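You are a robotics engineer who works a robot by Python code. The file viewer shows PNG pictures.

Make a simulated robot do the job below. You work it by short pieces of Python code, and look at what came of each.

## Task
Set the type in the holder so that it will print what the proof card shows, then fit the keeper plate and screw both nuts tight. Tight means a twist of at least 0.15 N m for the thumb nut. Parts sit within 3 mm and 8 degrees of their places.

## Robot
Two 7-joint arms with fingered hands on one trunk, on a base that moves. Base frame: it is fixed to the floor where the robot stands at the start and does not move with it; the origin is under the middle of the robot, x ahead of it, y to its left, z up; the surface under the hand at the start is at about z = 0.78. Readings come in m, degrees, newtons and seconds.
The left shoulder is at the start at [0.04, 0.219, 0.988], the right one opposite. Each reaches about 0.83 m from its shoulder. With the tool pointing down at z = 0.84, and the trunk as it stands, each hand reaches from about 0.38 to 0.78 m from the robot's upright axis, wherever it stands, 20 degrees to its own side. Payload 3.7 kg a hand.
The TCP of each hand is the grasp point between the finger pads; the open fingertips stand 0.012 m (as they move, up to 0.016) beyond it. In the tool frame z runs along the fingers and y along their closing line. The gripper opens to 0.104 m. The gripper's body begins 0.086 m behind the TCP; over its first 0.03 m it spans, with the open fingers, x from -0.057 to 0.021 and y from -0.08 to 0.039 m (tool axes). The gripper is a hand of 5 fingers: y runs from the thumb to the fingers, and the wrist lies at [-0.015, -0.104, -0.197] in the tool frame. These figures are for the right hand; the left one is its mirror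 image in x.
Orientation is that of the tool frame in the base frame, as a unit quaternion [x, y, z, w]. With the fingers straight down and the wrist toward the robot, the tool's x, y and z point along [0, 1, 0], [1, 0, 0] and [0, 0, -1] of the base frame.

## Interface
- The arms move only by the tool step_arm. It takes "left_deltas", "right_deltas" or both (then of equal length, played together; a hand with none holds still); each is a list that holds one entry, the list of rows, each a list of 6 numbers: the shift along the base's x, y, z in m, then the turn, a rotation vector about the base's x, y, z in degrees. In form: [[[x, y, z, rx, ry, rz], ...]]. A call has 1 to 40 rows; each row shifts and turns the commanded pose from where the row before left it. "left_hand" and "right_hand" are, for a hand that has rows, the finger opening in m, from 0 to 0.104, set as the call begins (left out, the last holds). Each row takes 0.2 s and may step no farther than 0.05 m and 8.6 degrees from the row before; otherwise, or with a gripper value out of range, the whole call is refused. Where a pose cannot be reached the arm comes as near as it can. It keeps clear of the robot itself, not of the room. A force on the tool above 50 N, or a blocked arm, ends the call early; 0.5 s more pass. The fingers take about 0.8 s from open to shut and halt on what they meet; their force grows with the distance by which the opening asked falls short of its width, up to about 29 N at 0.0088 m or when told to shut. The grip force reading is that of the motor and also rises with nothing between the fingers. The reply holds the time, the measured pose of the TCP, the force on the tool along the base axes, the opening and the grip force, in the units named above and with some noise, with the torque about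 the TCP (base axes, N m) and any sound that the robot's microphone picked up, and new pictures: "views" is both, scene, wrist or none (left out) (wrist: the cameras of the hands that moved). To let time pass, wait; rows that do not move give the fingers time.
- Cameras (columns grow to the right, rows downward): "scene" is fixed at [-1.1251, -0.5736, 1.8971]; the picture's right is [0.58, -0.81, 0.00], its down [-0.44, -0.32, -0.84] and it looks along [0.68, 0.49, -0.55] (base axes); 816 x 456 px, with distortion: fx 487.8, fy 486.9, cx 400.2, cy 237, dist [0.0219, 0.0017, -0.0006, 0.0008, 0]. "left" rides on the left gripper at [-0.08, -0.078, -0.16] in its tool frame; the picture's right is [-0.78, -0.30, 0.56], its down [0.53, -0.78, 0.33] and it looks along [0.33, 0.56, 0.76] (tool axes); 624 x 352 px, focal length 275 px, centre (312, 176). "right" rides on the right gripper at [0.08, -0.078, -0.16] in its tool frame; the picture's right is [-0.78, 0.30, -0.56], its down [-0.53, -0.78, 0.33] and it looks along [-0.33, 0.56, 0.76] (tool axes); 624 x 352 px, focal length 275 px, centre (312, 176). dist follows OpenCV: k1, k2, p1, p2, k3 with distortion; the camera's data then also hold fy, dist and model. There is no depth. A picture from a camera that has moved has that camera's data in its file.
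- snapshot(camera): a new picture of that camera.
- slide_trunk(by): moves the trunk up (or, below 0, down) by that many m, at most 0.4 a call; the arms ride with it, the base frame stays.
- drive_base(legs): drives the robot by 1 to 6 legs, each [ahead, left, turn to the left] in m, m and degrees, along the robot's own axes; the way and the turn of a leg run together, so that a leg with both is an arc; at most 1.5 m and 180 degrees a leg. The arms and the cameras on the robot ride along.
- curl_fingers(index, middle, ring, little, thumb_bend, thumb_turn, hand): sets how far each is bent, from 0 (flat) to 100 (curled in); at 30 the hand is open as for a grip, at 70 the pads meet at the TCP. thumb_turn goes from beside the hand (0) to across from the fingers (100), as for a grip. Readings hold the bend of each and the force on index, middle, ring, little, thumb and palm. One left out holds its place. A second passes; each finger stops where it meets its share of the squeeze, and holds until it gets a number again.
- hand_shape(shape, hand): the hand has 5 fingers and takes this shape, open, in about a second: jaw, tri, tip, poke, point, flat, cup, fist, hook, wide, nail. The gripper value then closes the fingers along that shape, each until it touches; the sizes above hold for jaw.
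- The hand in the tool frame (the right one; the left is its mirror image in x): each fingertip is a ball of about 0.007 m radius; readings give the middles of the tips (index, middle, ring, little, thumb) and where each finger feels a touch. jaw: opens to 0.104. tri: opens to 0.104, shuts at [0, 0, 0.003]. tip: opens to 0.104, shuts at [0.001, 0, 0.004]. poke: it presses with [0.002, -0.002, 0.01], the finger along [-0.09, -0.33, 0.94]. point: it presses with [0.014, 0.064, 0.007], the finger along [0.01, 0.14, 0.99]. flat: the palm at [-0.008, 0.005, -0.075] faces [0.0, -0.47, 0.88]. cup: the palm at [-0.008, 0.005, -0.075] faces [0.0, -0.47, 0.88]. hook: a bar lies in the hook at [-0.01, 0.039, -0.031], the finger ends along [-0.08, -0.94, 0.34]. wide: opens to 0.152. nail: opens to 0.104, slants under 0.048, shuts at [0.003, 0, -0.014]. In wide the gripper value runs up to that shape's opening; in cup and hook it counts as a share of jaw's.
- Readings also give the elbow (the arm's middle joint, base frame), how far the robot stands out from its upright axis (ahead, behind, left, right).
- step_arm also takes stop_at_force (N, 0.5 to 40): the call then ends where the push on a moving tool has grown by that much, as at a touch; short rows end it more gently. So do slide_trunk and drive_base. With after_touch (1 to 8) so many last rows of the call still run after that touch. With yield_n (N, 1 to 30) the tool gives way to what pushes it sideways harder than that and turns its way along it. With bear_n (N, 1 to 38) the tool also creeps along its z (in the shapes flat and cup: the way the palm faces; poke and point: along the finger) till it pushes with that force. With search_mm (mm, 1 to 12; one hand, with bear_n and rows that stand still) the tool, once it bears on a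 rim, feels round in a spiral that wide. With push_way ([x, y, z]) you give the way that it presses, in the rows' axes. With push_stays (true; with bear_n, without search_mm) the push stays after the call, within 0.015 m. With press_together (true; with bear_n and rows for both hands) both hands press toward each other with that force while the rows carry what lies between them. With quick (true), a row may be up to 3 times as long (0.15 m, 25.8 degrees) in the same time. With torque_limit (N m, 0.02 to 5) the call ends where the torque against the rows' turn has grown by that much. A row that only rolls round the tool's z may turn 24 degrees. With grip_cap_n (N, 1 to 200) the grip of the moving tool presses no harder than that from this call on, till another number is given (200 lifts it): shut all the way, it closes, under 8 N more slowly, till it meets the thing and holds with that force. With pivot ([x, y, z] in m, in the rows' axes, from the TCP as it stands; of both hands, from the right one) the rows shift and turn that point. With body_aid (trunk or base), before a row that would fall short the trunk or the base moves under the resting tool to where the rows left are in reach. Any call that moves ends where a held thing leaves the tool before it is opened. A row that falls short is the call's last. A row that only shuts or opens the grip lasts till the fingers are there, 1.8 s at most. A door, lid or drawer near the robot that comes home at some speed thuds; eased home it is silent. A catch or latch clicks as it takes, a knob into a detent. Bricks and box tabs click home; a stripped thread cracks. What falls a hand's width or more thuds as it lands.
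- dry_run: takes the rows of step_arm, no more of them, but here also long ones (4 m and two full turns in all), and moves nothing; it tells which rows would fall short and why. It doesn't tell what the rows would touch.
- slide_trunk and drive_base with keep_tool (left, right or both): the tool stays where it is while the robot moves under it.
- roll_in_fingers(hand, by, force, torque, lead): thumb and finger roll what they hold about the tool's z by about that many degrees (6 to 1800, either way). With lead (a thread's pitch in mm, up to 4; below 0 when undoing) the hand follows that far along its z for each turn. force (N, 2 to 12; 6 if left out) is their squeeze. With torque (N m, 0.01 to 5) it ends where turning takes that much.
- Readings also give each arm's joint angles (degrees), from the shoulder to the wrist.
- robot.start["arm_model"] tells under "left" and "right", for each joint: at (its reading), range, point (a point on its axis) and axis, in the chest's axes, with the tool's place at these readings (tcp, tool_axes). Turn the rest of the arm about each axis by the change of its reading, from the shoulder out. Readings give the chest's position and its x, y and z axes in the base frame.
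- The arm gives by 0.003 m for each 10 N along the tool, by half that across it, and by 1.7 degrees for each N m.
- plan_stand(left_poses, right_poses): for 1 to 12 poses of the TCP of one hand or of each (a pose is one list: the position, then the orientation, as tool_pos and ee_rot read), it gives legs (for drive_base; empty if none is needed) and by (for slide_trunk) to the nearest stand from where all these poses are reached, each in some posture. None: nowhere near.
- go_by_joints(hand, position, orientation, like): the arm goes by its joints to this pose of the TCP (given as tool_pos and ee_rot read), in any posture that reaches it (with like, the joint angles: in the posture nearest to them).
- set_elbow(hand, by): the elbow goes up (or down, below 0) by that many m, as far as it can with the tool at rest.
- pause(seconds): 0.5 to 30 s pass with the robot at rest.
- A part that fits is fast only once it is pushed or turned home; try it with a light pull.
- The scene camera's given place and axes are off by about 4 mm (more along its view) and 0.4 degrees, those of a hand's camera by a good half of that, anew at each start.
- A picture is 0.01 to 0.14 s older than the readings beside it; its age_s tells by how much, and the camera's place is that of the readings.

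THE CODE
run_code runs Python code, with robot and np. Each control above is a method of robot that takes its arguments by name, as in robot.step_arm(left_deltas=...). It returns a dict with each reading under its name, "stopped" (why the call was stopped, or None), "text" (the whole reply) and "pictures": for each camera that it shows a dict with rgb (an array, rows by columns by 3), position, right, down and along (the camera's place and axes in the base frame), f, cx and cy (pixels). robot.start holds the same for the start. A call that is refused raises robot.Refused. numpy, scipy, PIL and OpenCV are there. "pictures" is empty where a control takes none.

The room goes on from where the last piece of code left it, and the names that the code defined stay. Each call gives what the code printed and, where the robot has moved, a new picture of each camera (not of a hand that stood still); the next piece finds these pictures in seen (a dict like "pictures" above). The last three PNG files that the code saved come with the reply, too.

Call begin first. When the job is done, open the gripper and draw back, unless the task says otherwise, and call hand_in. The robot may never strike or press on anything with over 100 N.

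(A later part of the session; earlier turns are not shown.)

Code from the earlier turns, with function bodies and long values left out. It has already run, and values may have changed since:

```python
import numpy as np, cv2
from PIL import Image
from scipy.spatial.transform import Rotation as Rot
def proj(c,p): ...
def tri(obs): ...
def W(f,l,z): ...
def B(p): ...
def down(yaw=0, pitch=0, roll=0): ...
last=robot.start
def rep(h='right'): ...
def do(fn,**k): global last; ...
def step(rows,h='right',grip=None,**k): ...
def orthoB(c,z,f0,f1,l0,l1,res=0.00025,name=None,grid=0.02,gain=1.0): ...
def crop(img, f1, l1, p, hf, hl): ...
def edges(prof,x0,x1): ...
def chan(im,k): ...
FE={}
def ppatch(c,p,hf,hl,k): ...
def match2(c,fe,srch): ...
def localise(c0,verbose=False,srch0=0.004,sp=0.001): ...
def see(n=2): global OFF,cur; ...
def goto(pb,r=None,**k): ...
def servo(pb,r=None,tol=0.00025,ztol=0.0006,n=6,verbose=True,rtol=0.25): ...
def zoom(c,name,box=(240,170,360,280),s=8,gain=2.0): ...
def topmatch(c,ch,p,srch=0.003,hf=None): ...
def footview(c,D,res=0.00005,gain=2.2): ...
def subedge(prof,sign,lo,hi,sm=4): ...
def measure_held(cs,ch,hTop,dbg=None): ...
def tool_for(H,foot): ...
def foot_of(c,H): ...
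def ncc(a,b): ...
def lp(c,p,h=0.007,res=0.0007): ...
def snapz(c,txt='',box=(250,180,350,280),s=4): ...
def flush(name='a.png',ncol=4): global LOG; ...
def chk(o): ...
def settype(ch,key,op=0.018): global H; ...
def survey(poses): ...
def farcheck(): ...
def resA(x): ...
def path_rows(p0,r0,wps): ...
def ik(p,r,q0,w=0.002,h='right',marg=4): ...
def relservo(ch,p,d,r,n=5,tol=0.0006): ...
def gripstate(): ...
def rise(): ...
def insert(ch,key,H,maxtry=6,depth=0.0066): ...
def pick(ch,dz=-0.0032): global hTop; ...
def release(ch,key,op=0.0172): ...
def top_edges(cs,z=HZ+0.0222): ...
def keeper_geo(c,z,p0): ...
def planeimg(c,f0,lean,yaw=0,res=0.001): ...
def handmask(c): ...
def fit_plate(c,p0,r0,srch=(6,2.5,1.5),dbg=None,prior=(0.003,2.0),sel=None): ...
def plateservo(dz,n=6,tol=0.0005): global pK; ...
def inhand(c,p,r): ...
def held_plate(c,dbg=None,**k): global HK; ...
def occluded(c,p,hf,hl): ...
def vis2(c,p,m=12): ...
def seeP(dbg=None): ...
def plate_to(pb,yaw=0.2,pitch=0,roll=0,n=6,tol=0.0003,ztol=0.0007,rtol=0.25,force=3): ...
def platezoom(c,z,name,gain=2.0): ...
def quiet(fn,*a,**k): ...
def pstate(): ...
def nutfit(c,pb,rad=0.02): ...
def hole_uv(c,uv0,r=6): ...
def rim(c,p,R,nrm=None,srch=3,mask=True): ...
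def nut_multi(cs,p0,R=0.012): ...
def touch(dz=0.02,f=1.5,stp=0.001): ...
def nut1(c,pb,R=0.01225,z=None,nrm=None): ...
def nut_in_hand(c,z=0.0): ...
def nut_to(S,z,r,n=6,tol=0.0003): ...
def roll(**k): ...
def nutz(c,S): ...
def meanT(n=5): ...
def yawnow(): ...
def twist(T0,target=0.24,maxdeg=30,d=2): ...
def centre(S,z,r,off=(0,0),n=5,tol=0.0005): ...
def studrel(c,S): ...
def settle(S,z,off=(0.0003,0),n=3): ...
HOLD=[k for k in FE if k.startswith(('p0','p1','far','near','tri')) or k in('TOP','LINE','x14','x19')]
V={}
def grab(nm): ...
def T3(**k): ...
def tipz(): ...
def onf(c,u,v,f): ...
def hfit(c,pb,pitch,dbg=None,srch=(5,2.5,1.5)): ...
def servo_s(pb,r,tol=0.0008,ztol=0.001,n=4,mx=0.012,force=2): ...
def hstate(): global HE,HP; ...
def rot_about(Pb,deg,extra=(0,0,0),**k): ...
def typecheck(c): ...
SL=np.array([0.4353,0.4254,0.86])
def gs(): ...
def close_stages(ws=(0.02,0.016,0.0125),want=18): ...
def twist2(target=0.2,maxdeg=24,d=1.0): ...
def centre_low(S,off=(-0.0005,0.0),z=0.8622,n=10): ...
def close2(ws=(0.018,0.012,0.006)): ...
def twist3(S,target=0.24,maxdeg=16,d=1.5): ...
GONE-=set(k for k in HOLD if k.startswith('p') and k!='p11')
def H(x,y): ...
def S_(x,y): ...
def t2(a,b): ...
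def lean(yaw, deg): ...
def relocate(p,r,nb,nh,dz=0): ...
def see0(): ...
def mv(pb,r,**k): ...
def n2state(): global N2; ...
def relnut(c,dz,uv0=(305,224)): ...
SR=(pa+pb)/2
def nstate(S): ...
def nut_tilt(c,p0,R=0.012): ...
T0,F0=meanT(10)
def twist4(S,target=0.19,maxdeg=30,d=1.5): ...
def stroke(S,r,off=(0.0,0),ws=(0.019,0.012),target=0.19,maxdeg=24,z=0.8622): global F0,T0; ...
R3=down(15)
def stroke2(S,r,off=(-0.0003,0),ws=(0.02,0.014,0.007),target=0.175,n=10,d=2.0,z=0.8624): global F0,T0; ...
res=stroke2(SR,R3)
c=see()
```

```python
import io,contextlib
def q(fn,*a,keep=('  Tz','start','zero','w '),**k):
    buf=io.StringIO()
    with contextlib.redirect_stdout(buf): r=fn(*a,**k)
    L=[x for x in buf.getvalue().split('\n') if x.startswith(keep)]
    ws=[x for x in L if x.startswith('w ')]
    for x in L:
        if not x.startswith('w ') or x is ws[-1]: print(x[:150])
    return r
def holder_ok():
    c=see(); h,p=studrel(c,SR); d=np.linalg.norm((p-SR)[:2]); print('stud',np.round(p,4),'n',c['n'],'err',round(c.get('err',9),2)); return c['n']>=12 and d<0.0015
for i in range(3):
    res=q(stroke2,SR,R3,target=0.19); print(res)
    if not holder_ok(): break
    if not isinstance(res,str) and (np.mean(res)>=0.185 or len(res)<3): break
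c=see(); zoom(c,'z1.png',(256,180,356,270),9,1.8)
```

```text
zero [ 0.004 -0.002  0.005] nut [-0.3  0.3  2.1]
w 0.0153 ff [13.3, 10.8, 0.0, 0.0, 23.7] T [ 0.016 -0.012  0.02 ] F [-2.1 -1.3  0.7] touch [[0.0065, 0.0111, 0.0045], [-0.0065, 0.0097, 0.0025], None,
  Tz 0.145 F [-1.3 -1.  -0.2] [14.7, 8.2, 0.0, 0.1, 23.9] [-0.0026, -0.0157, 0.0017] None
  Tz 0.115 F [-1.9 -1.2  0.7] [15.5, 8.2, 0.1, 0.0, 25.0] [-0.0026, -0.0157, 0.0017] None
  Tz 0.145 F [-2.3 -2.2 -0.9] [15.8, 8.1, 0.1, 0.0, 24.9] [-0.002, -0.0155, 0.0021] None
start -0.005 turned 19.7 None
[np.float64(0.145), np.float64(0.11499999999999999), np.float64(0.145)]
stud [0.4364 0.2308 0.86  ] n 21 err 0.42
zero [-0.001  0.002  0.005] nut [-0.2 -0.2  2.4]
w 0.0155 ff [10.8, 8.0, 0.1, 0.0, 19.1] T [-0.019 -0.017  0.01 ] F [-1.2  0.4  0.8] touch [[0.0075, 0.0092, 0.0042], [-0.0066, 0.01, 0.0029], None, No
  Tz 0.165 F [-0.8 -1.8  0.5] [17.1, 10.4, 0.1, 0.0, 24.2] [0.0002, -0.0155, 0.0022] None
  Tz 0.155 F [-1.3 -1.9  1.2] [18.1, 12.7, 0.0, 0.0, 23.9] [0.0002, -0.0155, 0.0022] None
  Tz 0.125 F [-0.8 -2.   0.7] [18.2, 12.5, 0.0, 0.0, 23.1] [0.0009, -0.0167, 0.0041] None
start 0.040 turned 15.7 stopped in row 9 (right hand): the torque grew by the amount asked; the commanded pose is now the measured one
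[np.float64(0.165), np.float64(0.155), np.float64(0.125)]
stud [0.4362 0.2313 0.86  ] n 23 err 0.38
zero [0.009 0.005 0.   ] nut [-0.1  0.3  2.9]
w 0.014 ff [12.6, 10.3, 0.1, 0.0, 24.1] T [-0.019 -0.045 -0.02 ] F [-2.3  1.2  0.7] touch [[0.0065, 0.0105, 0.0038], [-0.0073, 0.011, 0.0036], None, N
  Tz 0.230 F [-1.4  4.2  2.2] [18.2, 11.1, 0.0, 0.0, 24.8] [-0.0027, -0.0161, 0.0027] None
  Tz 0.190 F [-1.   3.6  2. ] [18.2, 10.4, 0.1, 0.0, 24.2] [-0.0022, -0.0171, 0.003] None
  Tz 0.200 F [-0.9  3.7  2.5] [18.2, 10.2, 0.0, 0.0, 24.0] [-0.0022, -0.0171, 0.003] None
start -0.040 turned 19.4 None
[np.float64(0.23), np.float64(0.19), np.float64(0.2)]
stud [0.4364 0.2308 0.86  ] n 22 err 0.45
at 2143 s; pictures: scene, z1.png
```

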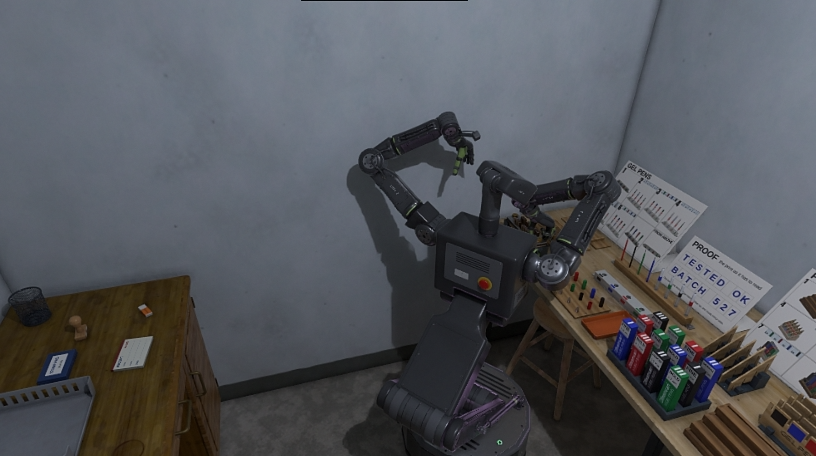

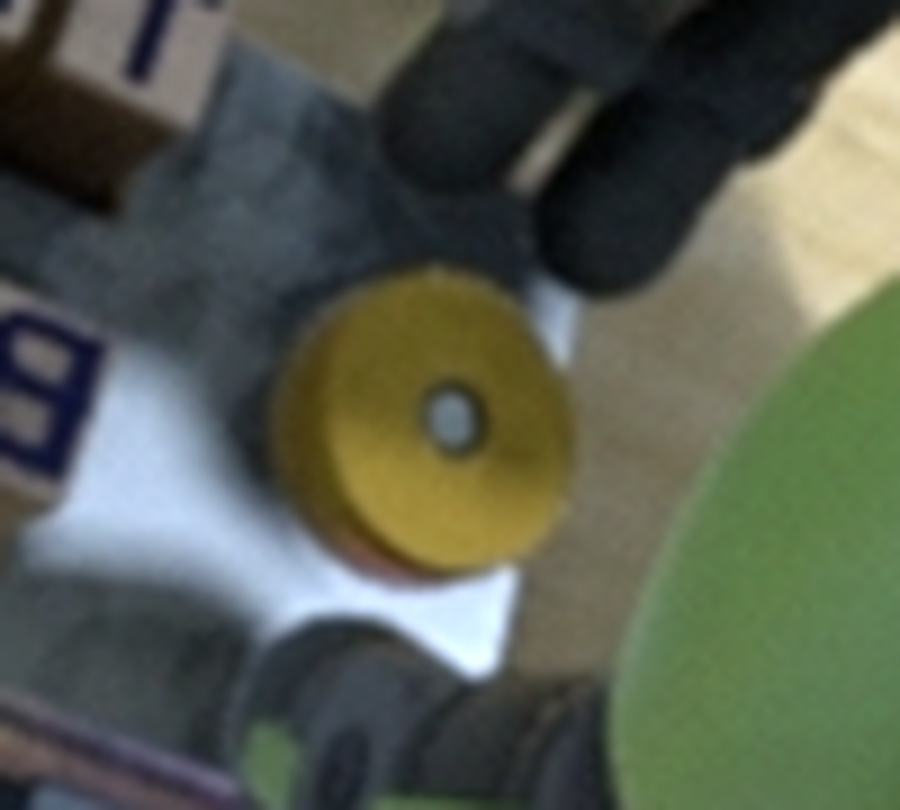

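```python
for i in range(3):
    res=q(stroke2,SR,R3,target=0.215,z=0.863,n=11); print(np.round(res,3) if not isinstance(res,str) else res)
    if not holder_ok(): break
    if not isinstance(res,str) and (np.mean(res)>=0.2 or len(res)<3): break
c=see(); zoom(c,'z1.png',(256,180,356,270),9,1.8)
```

```text
zero [0.003 0.006 0.   ] nut [-0.6  0.4  3.6]
w 0.0143 ff [12.6, 11.4, 0.0, 0.1, 24.1] T [ 0.012 -0.051 -0.045] F [-2.4  2.4  1.1] touch [[0.0057, 0.0113, 0.0038], [-0.0062, 0.0112, 0.0051], None,
  Tz 0.130 F [-1.   3.9  0.9] [14.4, 11.6, 0.0, 0.1, 22.6] [-0.003, -0.0156, 0.0022] None
  Tz 0.080 F [-2.2 -0.3  2.5] [16.6, 11.0, 0.0, 0.0, 21.4] [-0.0022, -0.0158, 0.0037] None
  Tz 0.110 F [-0.7 -0.2  2.5] [16.6, 11.3, 0.0, 0.1, 21.5] [-0.0022, -0.0158, 0.0037] None
start -0.020 turned 21.7 None
[0.13 0.08 0.11]
stud [0.4364 0.2307 0.86  ] n 21 err 0.44
zero [ 0.01  -0.006 -0.005] nut [-0.2  0.3  3.2]
w 0.0148 ff [14.4, 12.1, 0.1, 0.0, 22.4] T [ 0.    -0.004  0.04 ] F [-1.9  3.8  0.2] touch [[0.0057, 0.0118, 0.004], [-0.0078, 0.0106, 0.0032], None, 
  Tz 0.165 F [-0.2  3.2 -0.8] [14.7, 11.4, 0.1, 0.0, 22.3] [-0.0031, -0.0156, 0.0024] None
start 0.040 turned 21.7 None
[0.165]
stud [0.4363 0.2306 0.86  ] n 21 err 0.41
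at 2183 s; pictures: scene, z1.png
```

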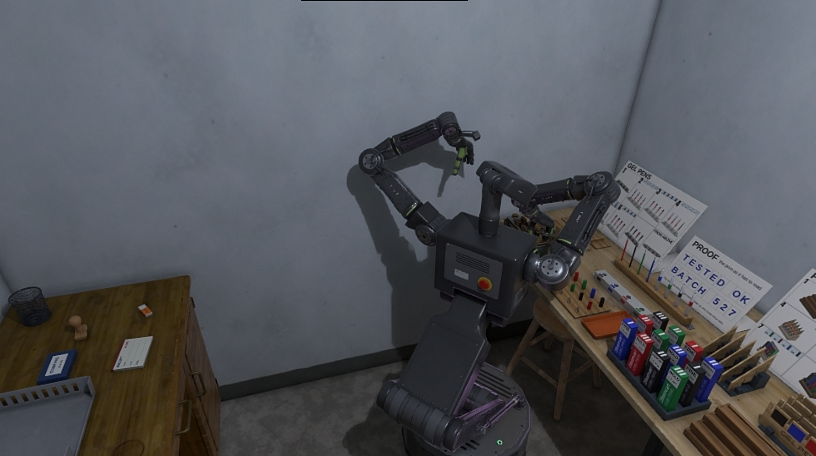

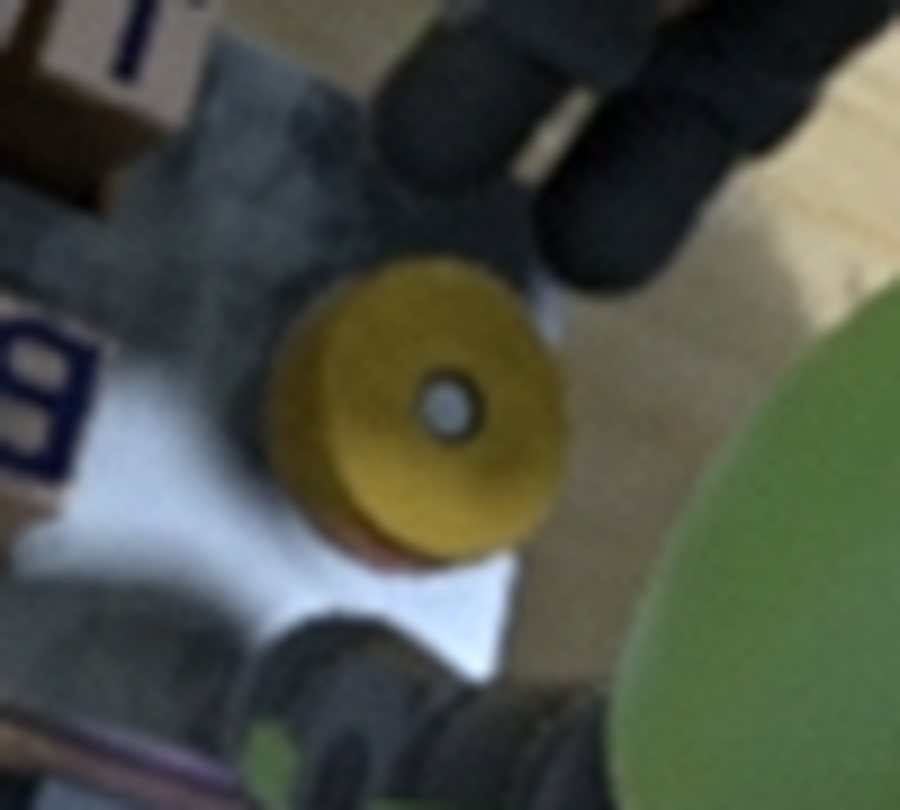

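```python
def stroke3(S,r,off=(-0.0003,0),ws=(0.02,0.014,0.006),target=0.21,maxdeg=48,z=0.8626):
    global T0,F0
    step([[0,0,0.002,0,0,0]]*2,grip=0.034)
    goto((S[0],S[1],0.867),r,stop_at_force=3); T0,F0=meanT(8)
    ok=centre_low(S,off=off,z=z,n=10)
    c=see(); h=studrel(c,S)[0]; print('zero',np.round(T0,3),'nut',np.round(h*1000,1))
    if abs(h[0]-off[0])>0.0009 or abs(h[1])>0.0012: return 'offcentre'
    if not close2(ws): step([[0]*6]*2,grip=0.034); return 'side'
    y0=yawnow(); res='range'; tz=0; best=0
    def bad():
        th=last['right_fingertips'][4]; Fb=B(np.array(last['right_contact_force'])-F0)
        return th[0]>0.0035 or th[0]<-0.0065 or th[1]>-0.012 or abs(Fb[0])>4.5 or abs(Fb[1])>8
    while y0-yawnow()<maxdeg and res=='range':
        n=int(np.clip((target+0.01-tz)/0.03,1,4)); step([[0,0,0,0,0,-2.0]]*n); ts=[]
        for k in range(4):
            if k: step([[0]*6])
            ts.append(last['right_torque'][2]-T0[2])
            if bad(): res='slip'; break
            if k==0 and ts[0]<target-0.03: break
        tz=np.mean(ts)
        print('  Tz',np.round(ts,2),'turned %.0f'%(y0-yawnow()),'F',np.round(B(np.array(last['right_contact_force'])-F0),1),[last['right_finger forces'][i] for i in (0,1,4)],last['right_fingertips'][4],last.get('heard'))
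        if res=='range' and len(ts)==4 and tz>=target: res='done'
    step([[0]*6]*2,grip=0.034)
    return res
res=q(stroke3,SR,down(25)); print(res); print(holder_ok())
c=see(); zoom(c,'z1.png',(256,180,356,270),9,1.8)
```

```text
zero [0.009 0.009 0.008] nut [-0.5 -0.1  2.3]
w 0.0138 ff [13.5, 15.3, 0.0, 0.0, 25.1] T [ 0.006 -0.044  0.068] F [ 0.4 -0.6  0.2] touch [[0.0055, 0.011, 0.0033], [-0.0069, 0.0105, 0.0045], None, 
  Tz [0.07] turned 8 F [-0.7  0.7 -0.4] [15.6, 12.6, 24.0] [-0.0011, -0.0164, 0.0031] None
  Tz [0.1] turned 16 F [-1.6 -2.  -0.5] [13.2, 8.8, 22.4] [-0.0014, -0.0172, 0.0027] None
  Tz [0.16] turned 21 F [-1.4 -1.   0.3] [12.9, 10.8, 21.1] [0.0027, -0.0168, 0.0031] None
  Tz [0.16] turned 24 F [-1.8 -0.2  0. ] [13.1, 10.8, 21.0] [0.0011, -0.0171, 0.0038] None
  Tz [0.16] turned 26 F [-2.6  2.3  1.3] [13.4, 8.9, 21.4] [0.0011, -0.0171, 0.0038] None
  Tz [0.21 0.18 0.16 0.2 ] turned 28 F [-2.4  0.8  0.3] [13.6, 9.3, 21.3] [-0.0005, -0.017, 0.0032] None
  Tz [0.18 0.16 0.12 0.14] turned 30 F [-1.3  1.5  1. ] [14.9, 9.2, 21.2] [-0.0005, -0.017, 0.0032] None
  Tz [0.14] turned 34 F [-1.4 -0.7  0.6] [17.2, 13.2, 22.7] [-0.0013, -0.0174, 0.0034] None
  Tz [0.19 0.24 0.22 0.2 ] turned 38 F [-1.9 -0.9 -0.5] [17.3, 8.8, 22.1] [0.0004, -0.0169, 0.0032] None
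done
stud [0.4363 0.2307 0.86  ] n 21 err 0.43
True
at 2208 s; pictures: scene, right, z1.png
```

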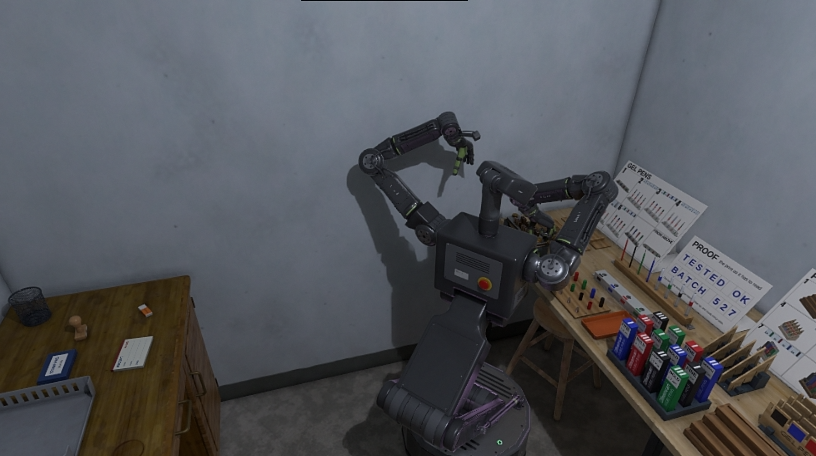

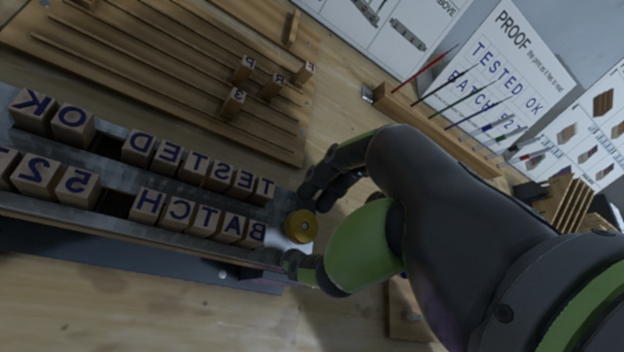

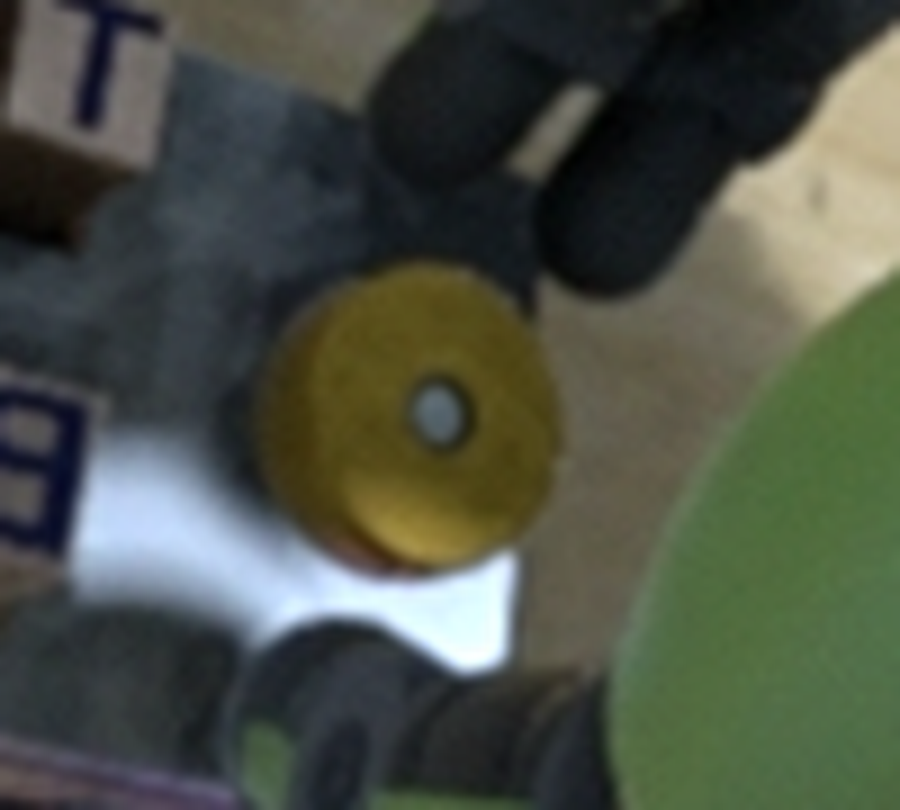

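```python
step([[0,0,0.006,0,0,0]]*6,stop_at_force=3); rep()
goto((0.44,0.33,0.905),down(15),stop_at_force=5)
R1=down(35)
goto((SL[0],SL[1],0.897),R1,stop_at_force=4)
c=centre(SL,0.878,R1,n=3); h,p=studrel(c,SL); print(p); SL=np.r_[p[:2],0.86]
res=q(stroke3,SL,R1,target=0.2,maxdeg=36); print(res)
c=see(); print(studrel(c,SL),c['n']); zoom(c,'z1.png',(226,170,376,290),6,1.8)
```

```text
t=2209.9 right B [0.4353 0.233  0.898 ] F [0.4 0.4 0.4] w 0.0329 g 0.0 elbowB [4.660e-01 1.000e-03 1.198e+00] stop: None
  centre [ -3.7  -2.6 -17.6] [ 0.1 -0.3  0.1] 4
  centre [ 0.4  1.  -6.6] [-0.  -0.2  0.1] 5
  centre [ 0.  -0.3  1.5] [-0.  -0.2  0.1] 5
[0.43596904 0.42507263 0.86      ]
zero [-0.008 -0.004  0.01 ] nut [-0.   0.1  2.4]
w 0.0153 ff [11.3, 11.6, 0.0, 0.0, 22.9] T [ 0.022 -0.006 -0.05 ] F [-3.   0.8 -0.6] touch [[0.0073, 0.0106, 0.0039], [-0.0065, 0.012, 0.0042], None, 
  Tz [0.01] turned 8 F [-3.7  2.3  0.1] [11.8, 12.8, 23.7] [-0.0014, -0.0155, 0.0023] None
  Tz [0.07] turned 16 F [-3.8  1.3  0.6] [13.7, 13.0, 25.2] [-0.0026, -0.0163, 0.003] None
  Tz [0.2  0.22 0.22 0.24] turned 23 F [-1.9 -0.   0. ] [15.5, 11.0, 24.7] [0.0, -0.0155, 0.0025] None
done
(array([-0.0006783 ,  0.00017876,  0.00359833]), array([0.43658685, 0.42494273, 0.86      ])) 8
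at 2242 s; pictures: scene, right, z1.png
```

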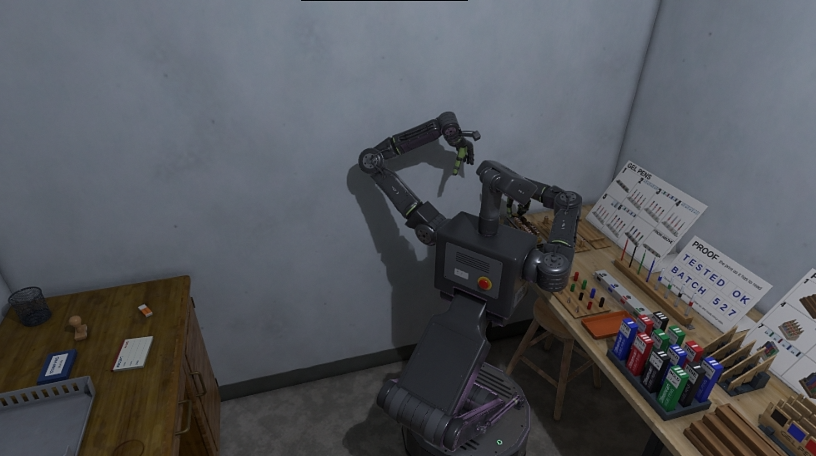

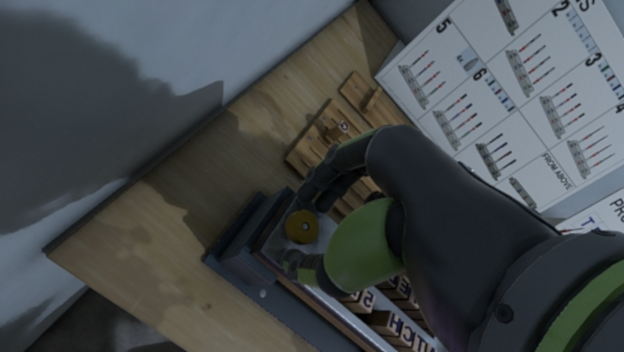

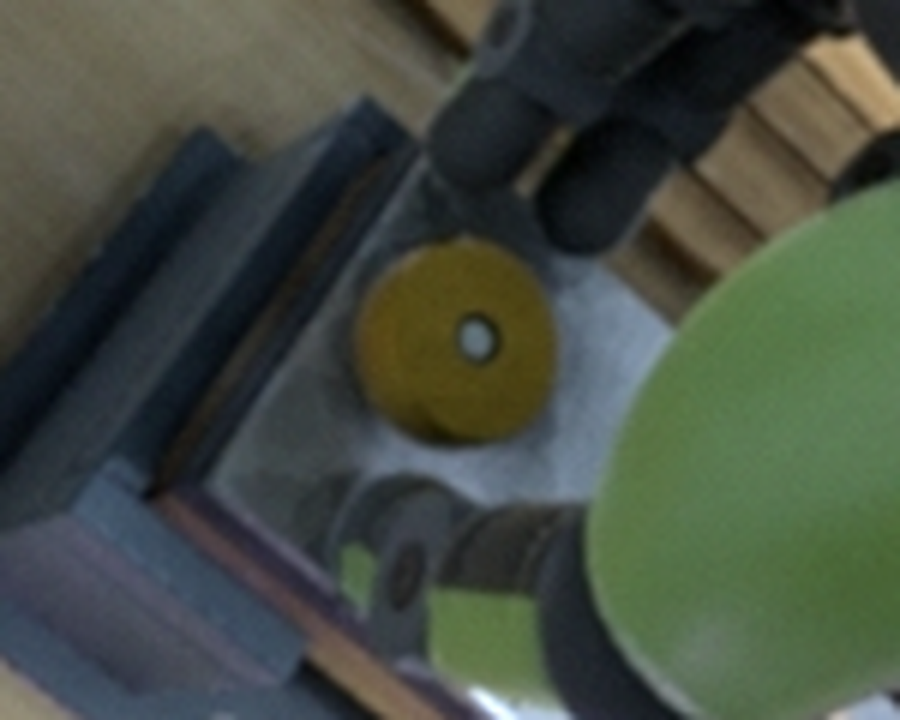

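```python
step([[0,0,0.006,0,0,0]]*7,stop_at_force=3); rep()
do(robot.hand_shape,shape='tip',hand='right')
GONE|=set(HOLD)
goto((0.49,0.27,0.935),down(),grip=0.05,stop_at_force=5)
c=see(); V['e']=c; print(c['n'],c.get('err')); HP,HE=hfit(c,(0.4355,0.3275,0.8495),-1); typecheck(c)
orthoB(c,0.8685,0.39,0.48,0.20,0.45,0.00017,'pz.png',grid=0.05,gain=1.5)
im=Image.open('pz.png').transpose(Image.FLIP_LEFT_RIGHT); im.save('flip.png')
goto((0.42,0.24,0.915),down(0,15,0),stop_at_force=4); c=grab('f'); HP,HE=hfit(c,(0.4355,0.3275,0.8495),-1); typecheck(c)
# heights of the type faces from the two views
out={}
for k in HOLD:
    if k.startswith('p'):
        ob=[]
        for cc in (V['e'],V['f']):
            if vis2(cc,FE[k]['p']):
                q_,sc=match2(cc,FE[k],0.003)
                if q_ is not None: ob.append((cc,*proj(cc,W(*q_))))
        if len(ob)==2: out[k]=round(float(tri(ob)[0][2]),4)
print(out)
```

```text
t=2244.2 right B [0.4337 0.4268 0.9069] F [-0.  -0.1  0.4] w 0.0333 g 0.1 elbowB [0.444 0.117 1.08 ] stop: None
12 0.13441643089388802
  plate [0.4352 0.3267 0.8501] yaw/pitch/roll [ 0.11 -0.11  0.41] n 127 rms 0.10
{'p00': ([-0.3, -0.4], 0.98), 'p01': ([0.4, -0.5], 0.93), 'p02': ([0.2, -0.6], 0.95), 'p03': ([0.5, -0.5], 0.98), 'p04': ([0.5, -0.5], 0.94), 'p05': ([0.3, -0.1], 0.92), 'p07': ([0.6, -0.7], 0.96), 'p08': ([0.5, -0.5], 0.97), 'p10': ([0.3, -0.3], 0.92), 'p11': None, 'p12': ([-0.0, 0.1], 0.98), 'p13': ([0.4, -0.2], 0.94), 'p14': ([0.1, -0.0], 0.96), 'p16': ([0.4, -0.8], 0.93), 'p17': ([0.6, -0.2], 0.98), 'p18': ([0.1, -0.4], 0.87)}
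f 12 0.26175125842196406 [ 0.0016 -0.0013 -0.0008] [0.301 0.322 1.053]
  plate [0.4345 0.3274 0.8512] yaw/pitch/roll [-0.18 -0.05 -0.53] n 90 rms 0.14
{'p00': ([0.6, -0.2], 0.96), 'p01': ([0.8, -0.2], 0.97), 'p02': ([0.7, -0.4], 0.94), 'p03': ([0.9, -0.3], 0.95), 'p04': ([0.8, -0.1], 0.98), 'p05': ([0.6, 0.1], 0.98), 'p07': ([0.9, -0.4], 0.97), 'p08': ([0.6, -0.2], 0.98), 'p10': ([0.6, -0.1], 0.83), 'p11': None, 'p12': ([0.2, 0.3], 0.91), 'p13': ([0.8, 0.1], 0.98), 'p14': ([0.5, 0.2], 0.98), 'p16': ([0.6, -0.5], 0.93), 'p17': ([0.9, 0.1], 0.96), 'p18': ([0.5, -0.0], 0.85)}
{'p00': 0.8695, 'p01': 0.8691, 'p02': 0.8691, 'p03': 0.8692, 'p04': 0.8691, 'p05': 0.8691, 'p07': 0.869, 'p08': 0.8688, 'p10': 0.8693, 'p12': 0.869, 'p13': 0.8692, 'p14': 0.869, 'p16': 0.869, 'p17': 0.8691, 'p18': 0.8691}
at 2257 s; pictures: scene, right, pz.png, flip.png, f.png
```

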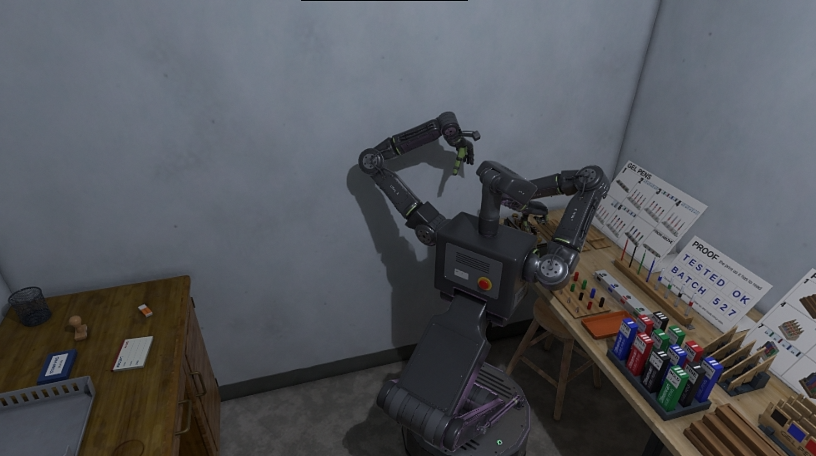

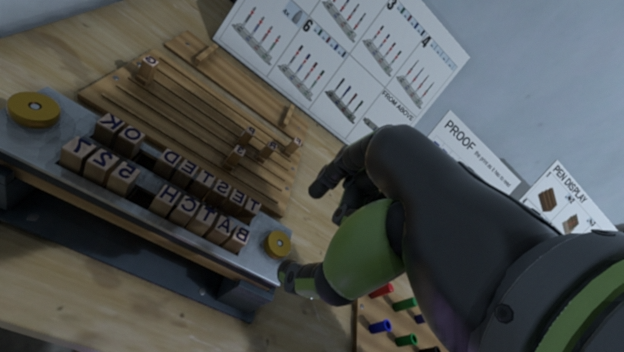

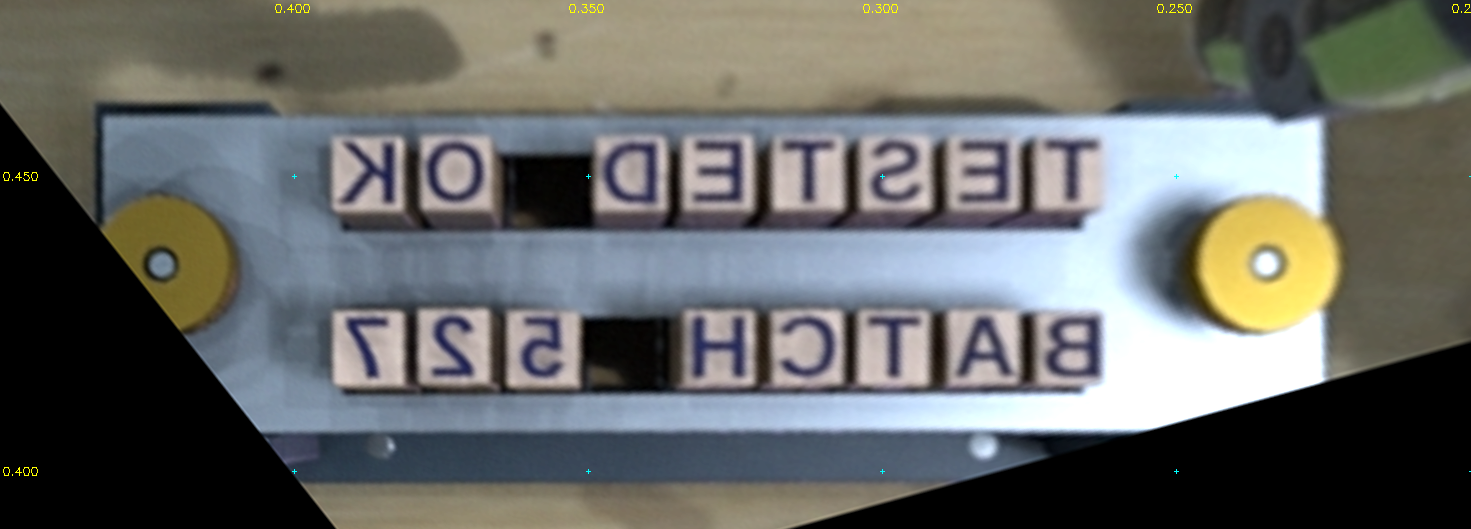

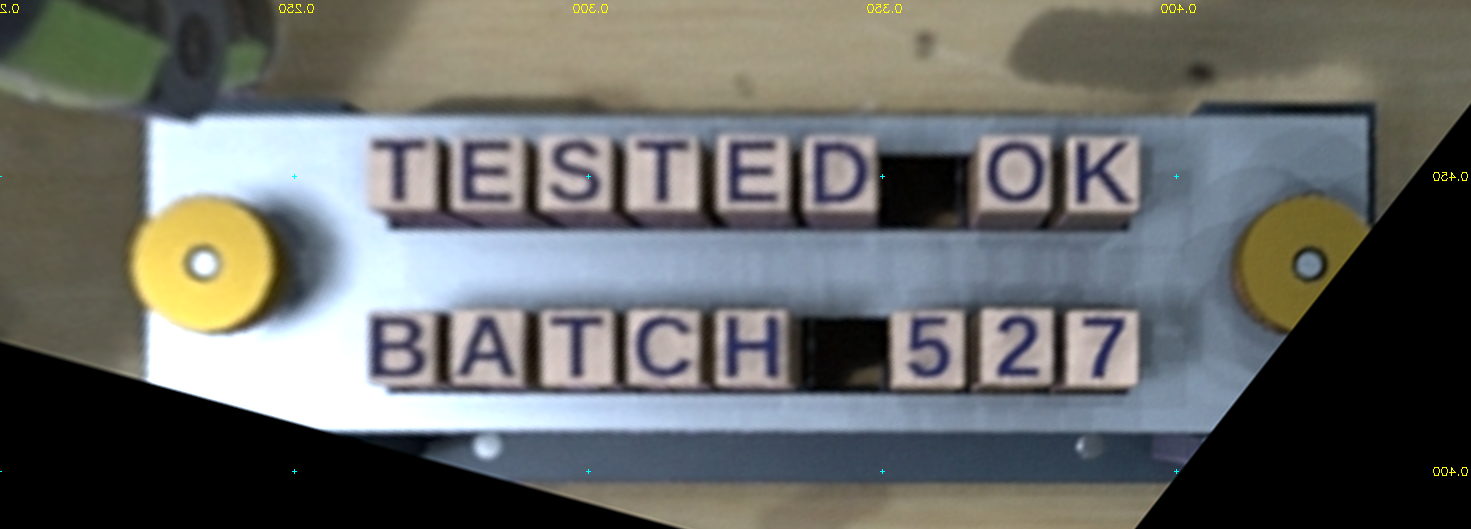

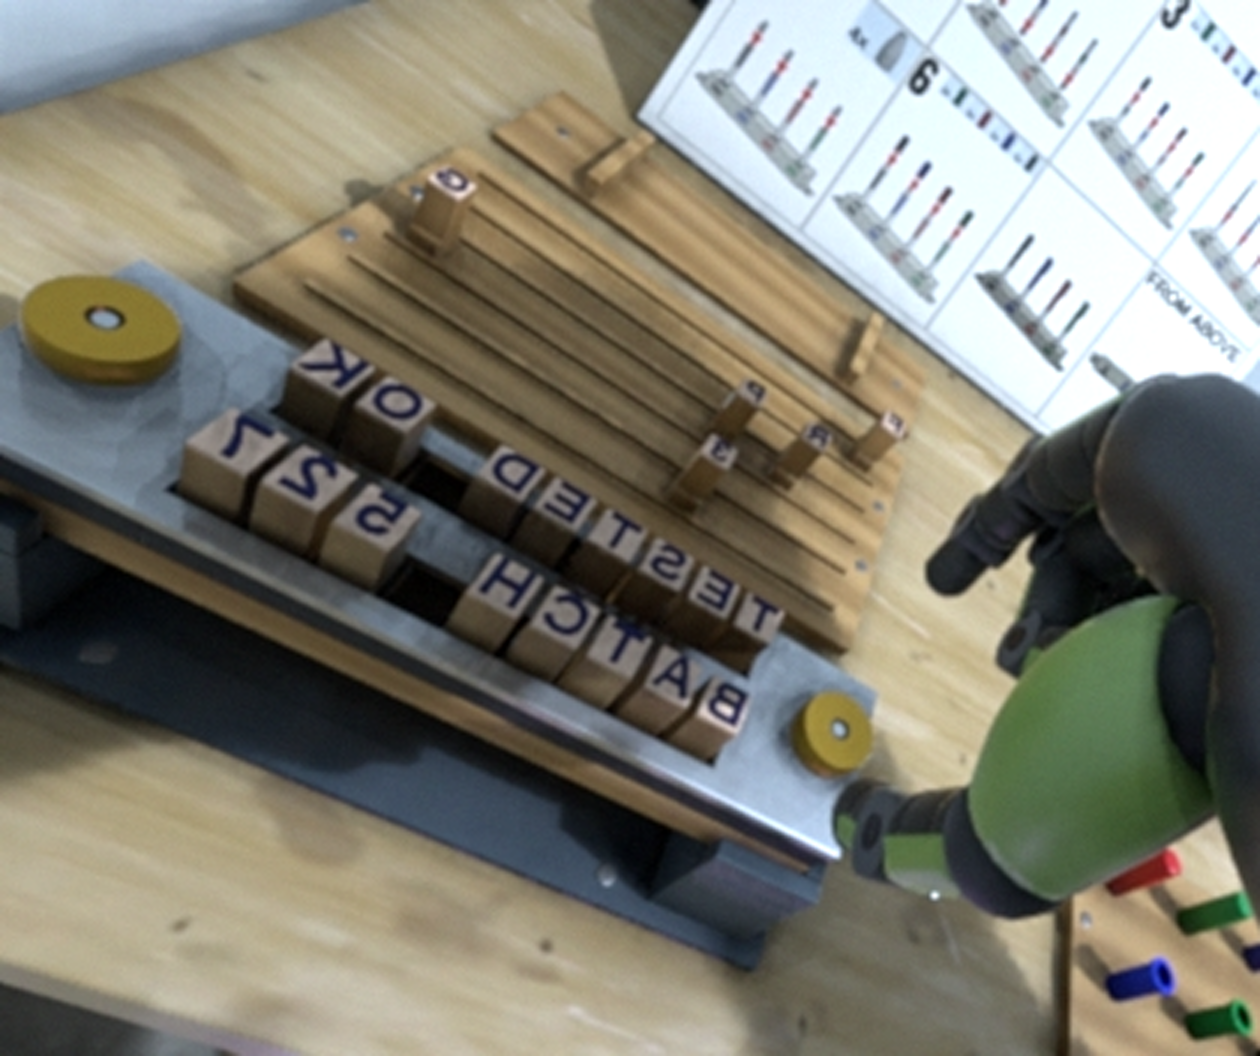

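```python
goto((0.45,0.20,1.02),down(0),stop_at_force=6); rep()
do(robot.hand_shape,shape='jaw',hand='right'); step([[0]*6]*4,grip=0.104,grip_cap_n=200)
d=Rot.from_euler('z',-last['robot x, y, heading'][2],degrees=True).apply(W(-0.08,-0.03,0))
do(robot.drive_base,legs=[[float(d[0]),float(d[1]),0.0]],stop_at_force=8); print(last['stopped'],last['robot x, y, heading'])
do(robot.pause,seconds=2); rep(); rep('left'); print(last.get('heard'))
s=robot.snapshot(camera='scene')['pictures']['scene']; zoom(s,'z2.png',(480,150,816,456),3,1.6)
l=robot.snapshot(camera='left')['pictures']['left']; zoom(l,'z1.png',(380,0,624,170),5,1.6)
```

```text
t=2261.9 right B [0.4487 0.2039 1.0209] F [ 0.5  0.2 -0.3] w 0.0501 g 0.0 elbowB [ 0.458 -0.082  1.234] stop: None
None [0.0055, -0.0098, -0.3]
t=2268.2 right B [0.3704 0.1739 1.0204] F [0.5 0.9 0.3] w 0.098 g 0.1 elbowB [ 0.378 -0.113  1.232] stop: None
t=2268.2 left B [0.0904 0.3779 1.121 ] F [-0.2 -0.  -0.1] w 0.1036 g 0.1 elbowB [-0.25   0.389  1.183] stop: None
None
at 2268 s; pictures: scene, right, left, z2.png, z1.png
```

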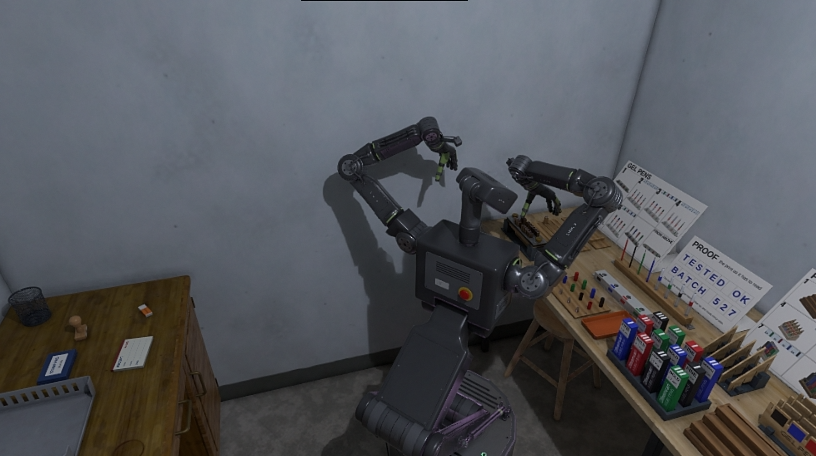

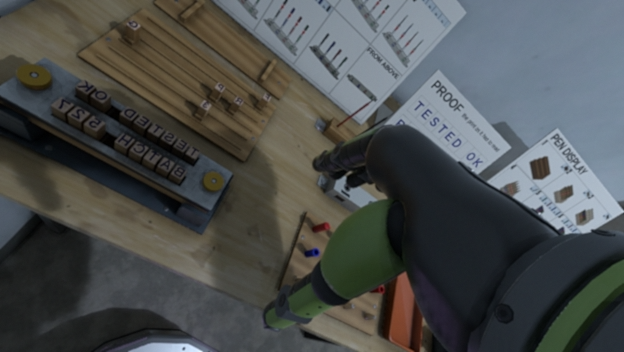

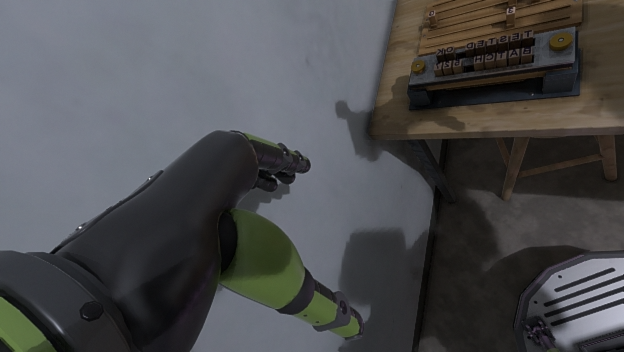

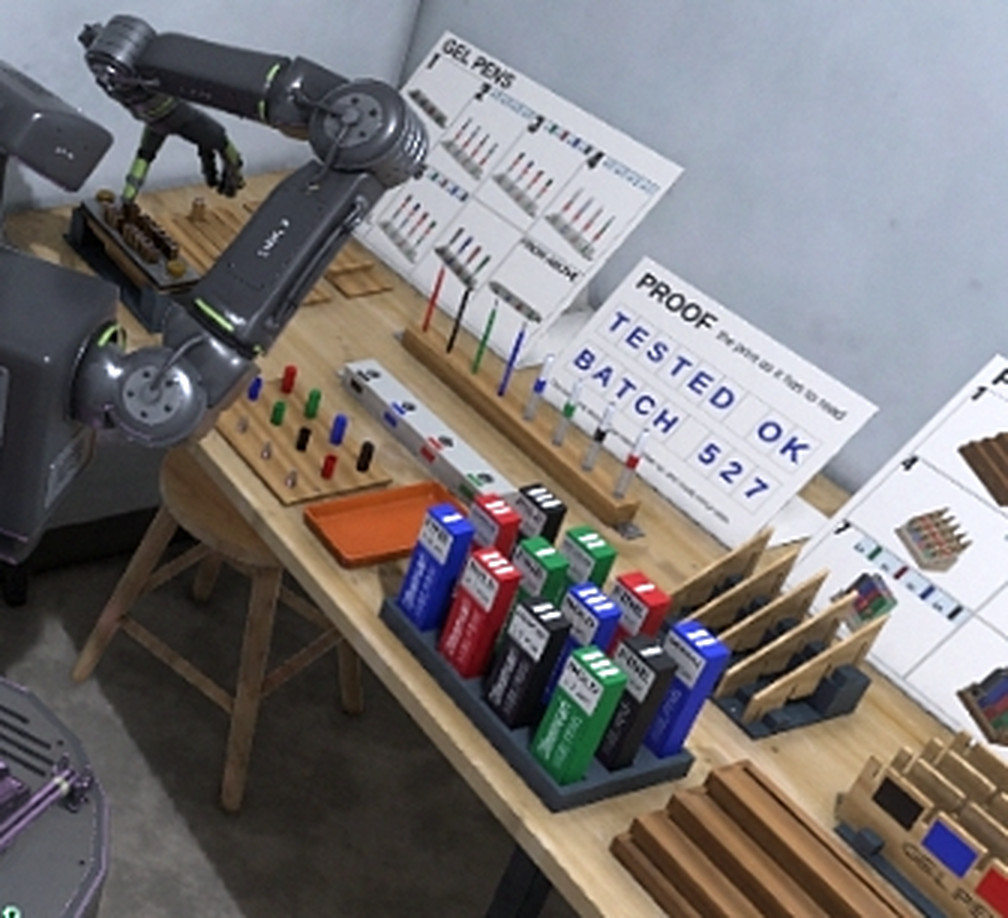

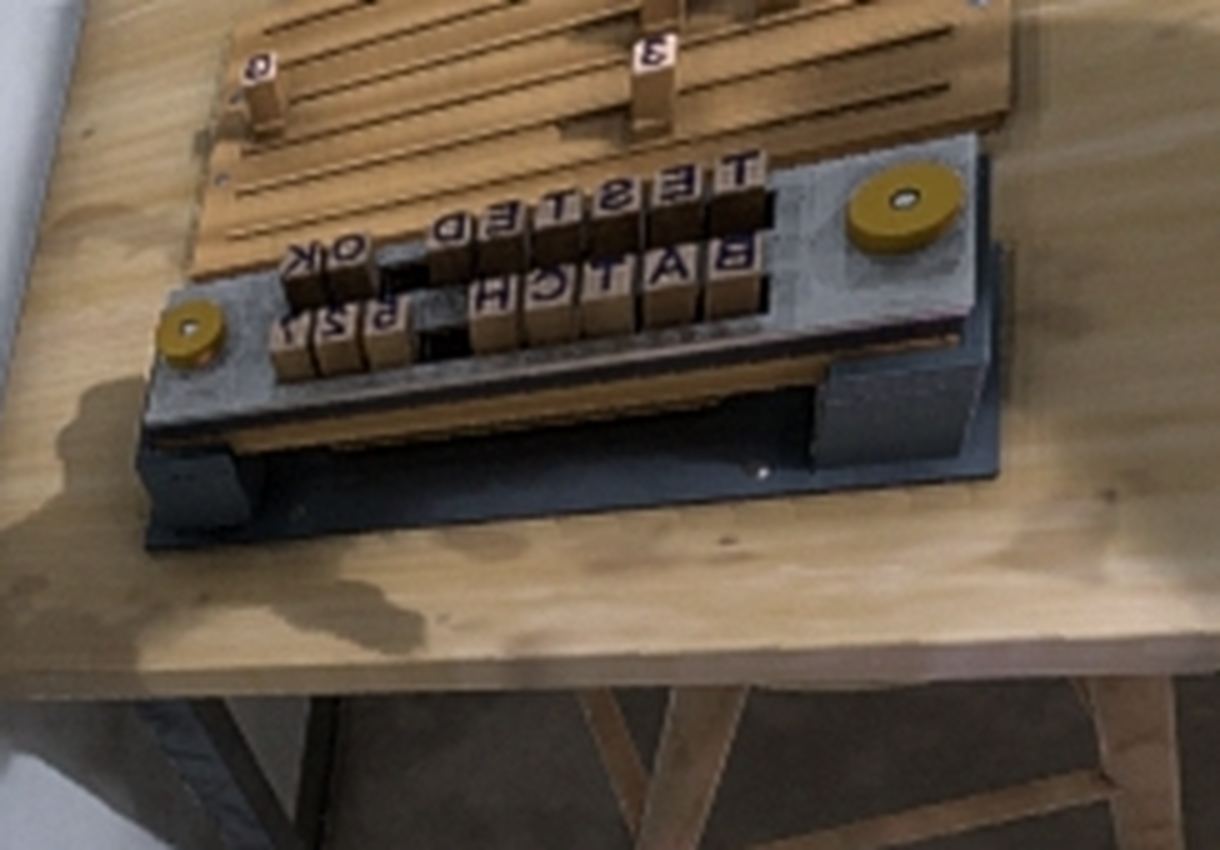

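Request:
hand_in()

```text
Handed in.
```

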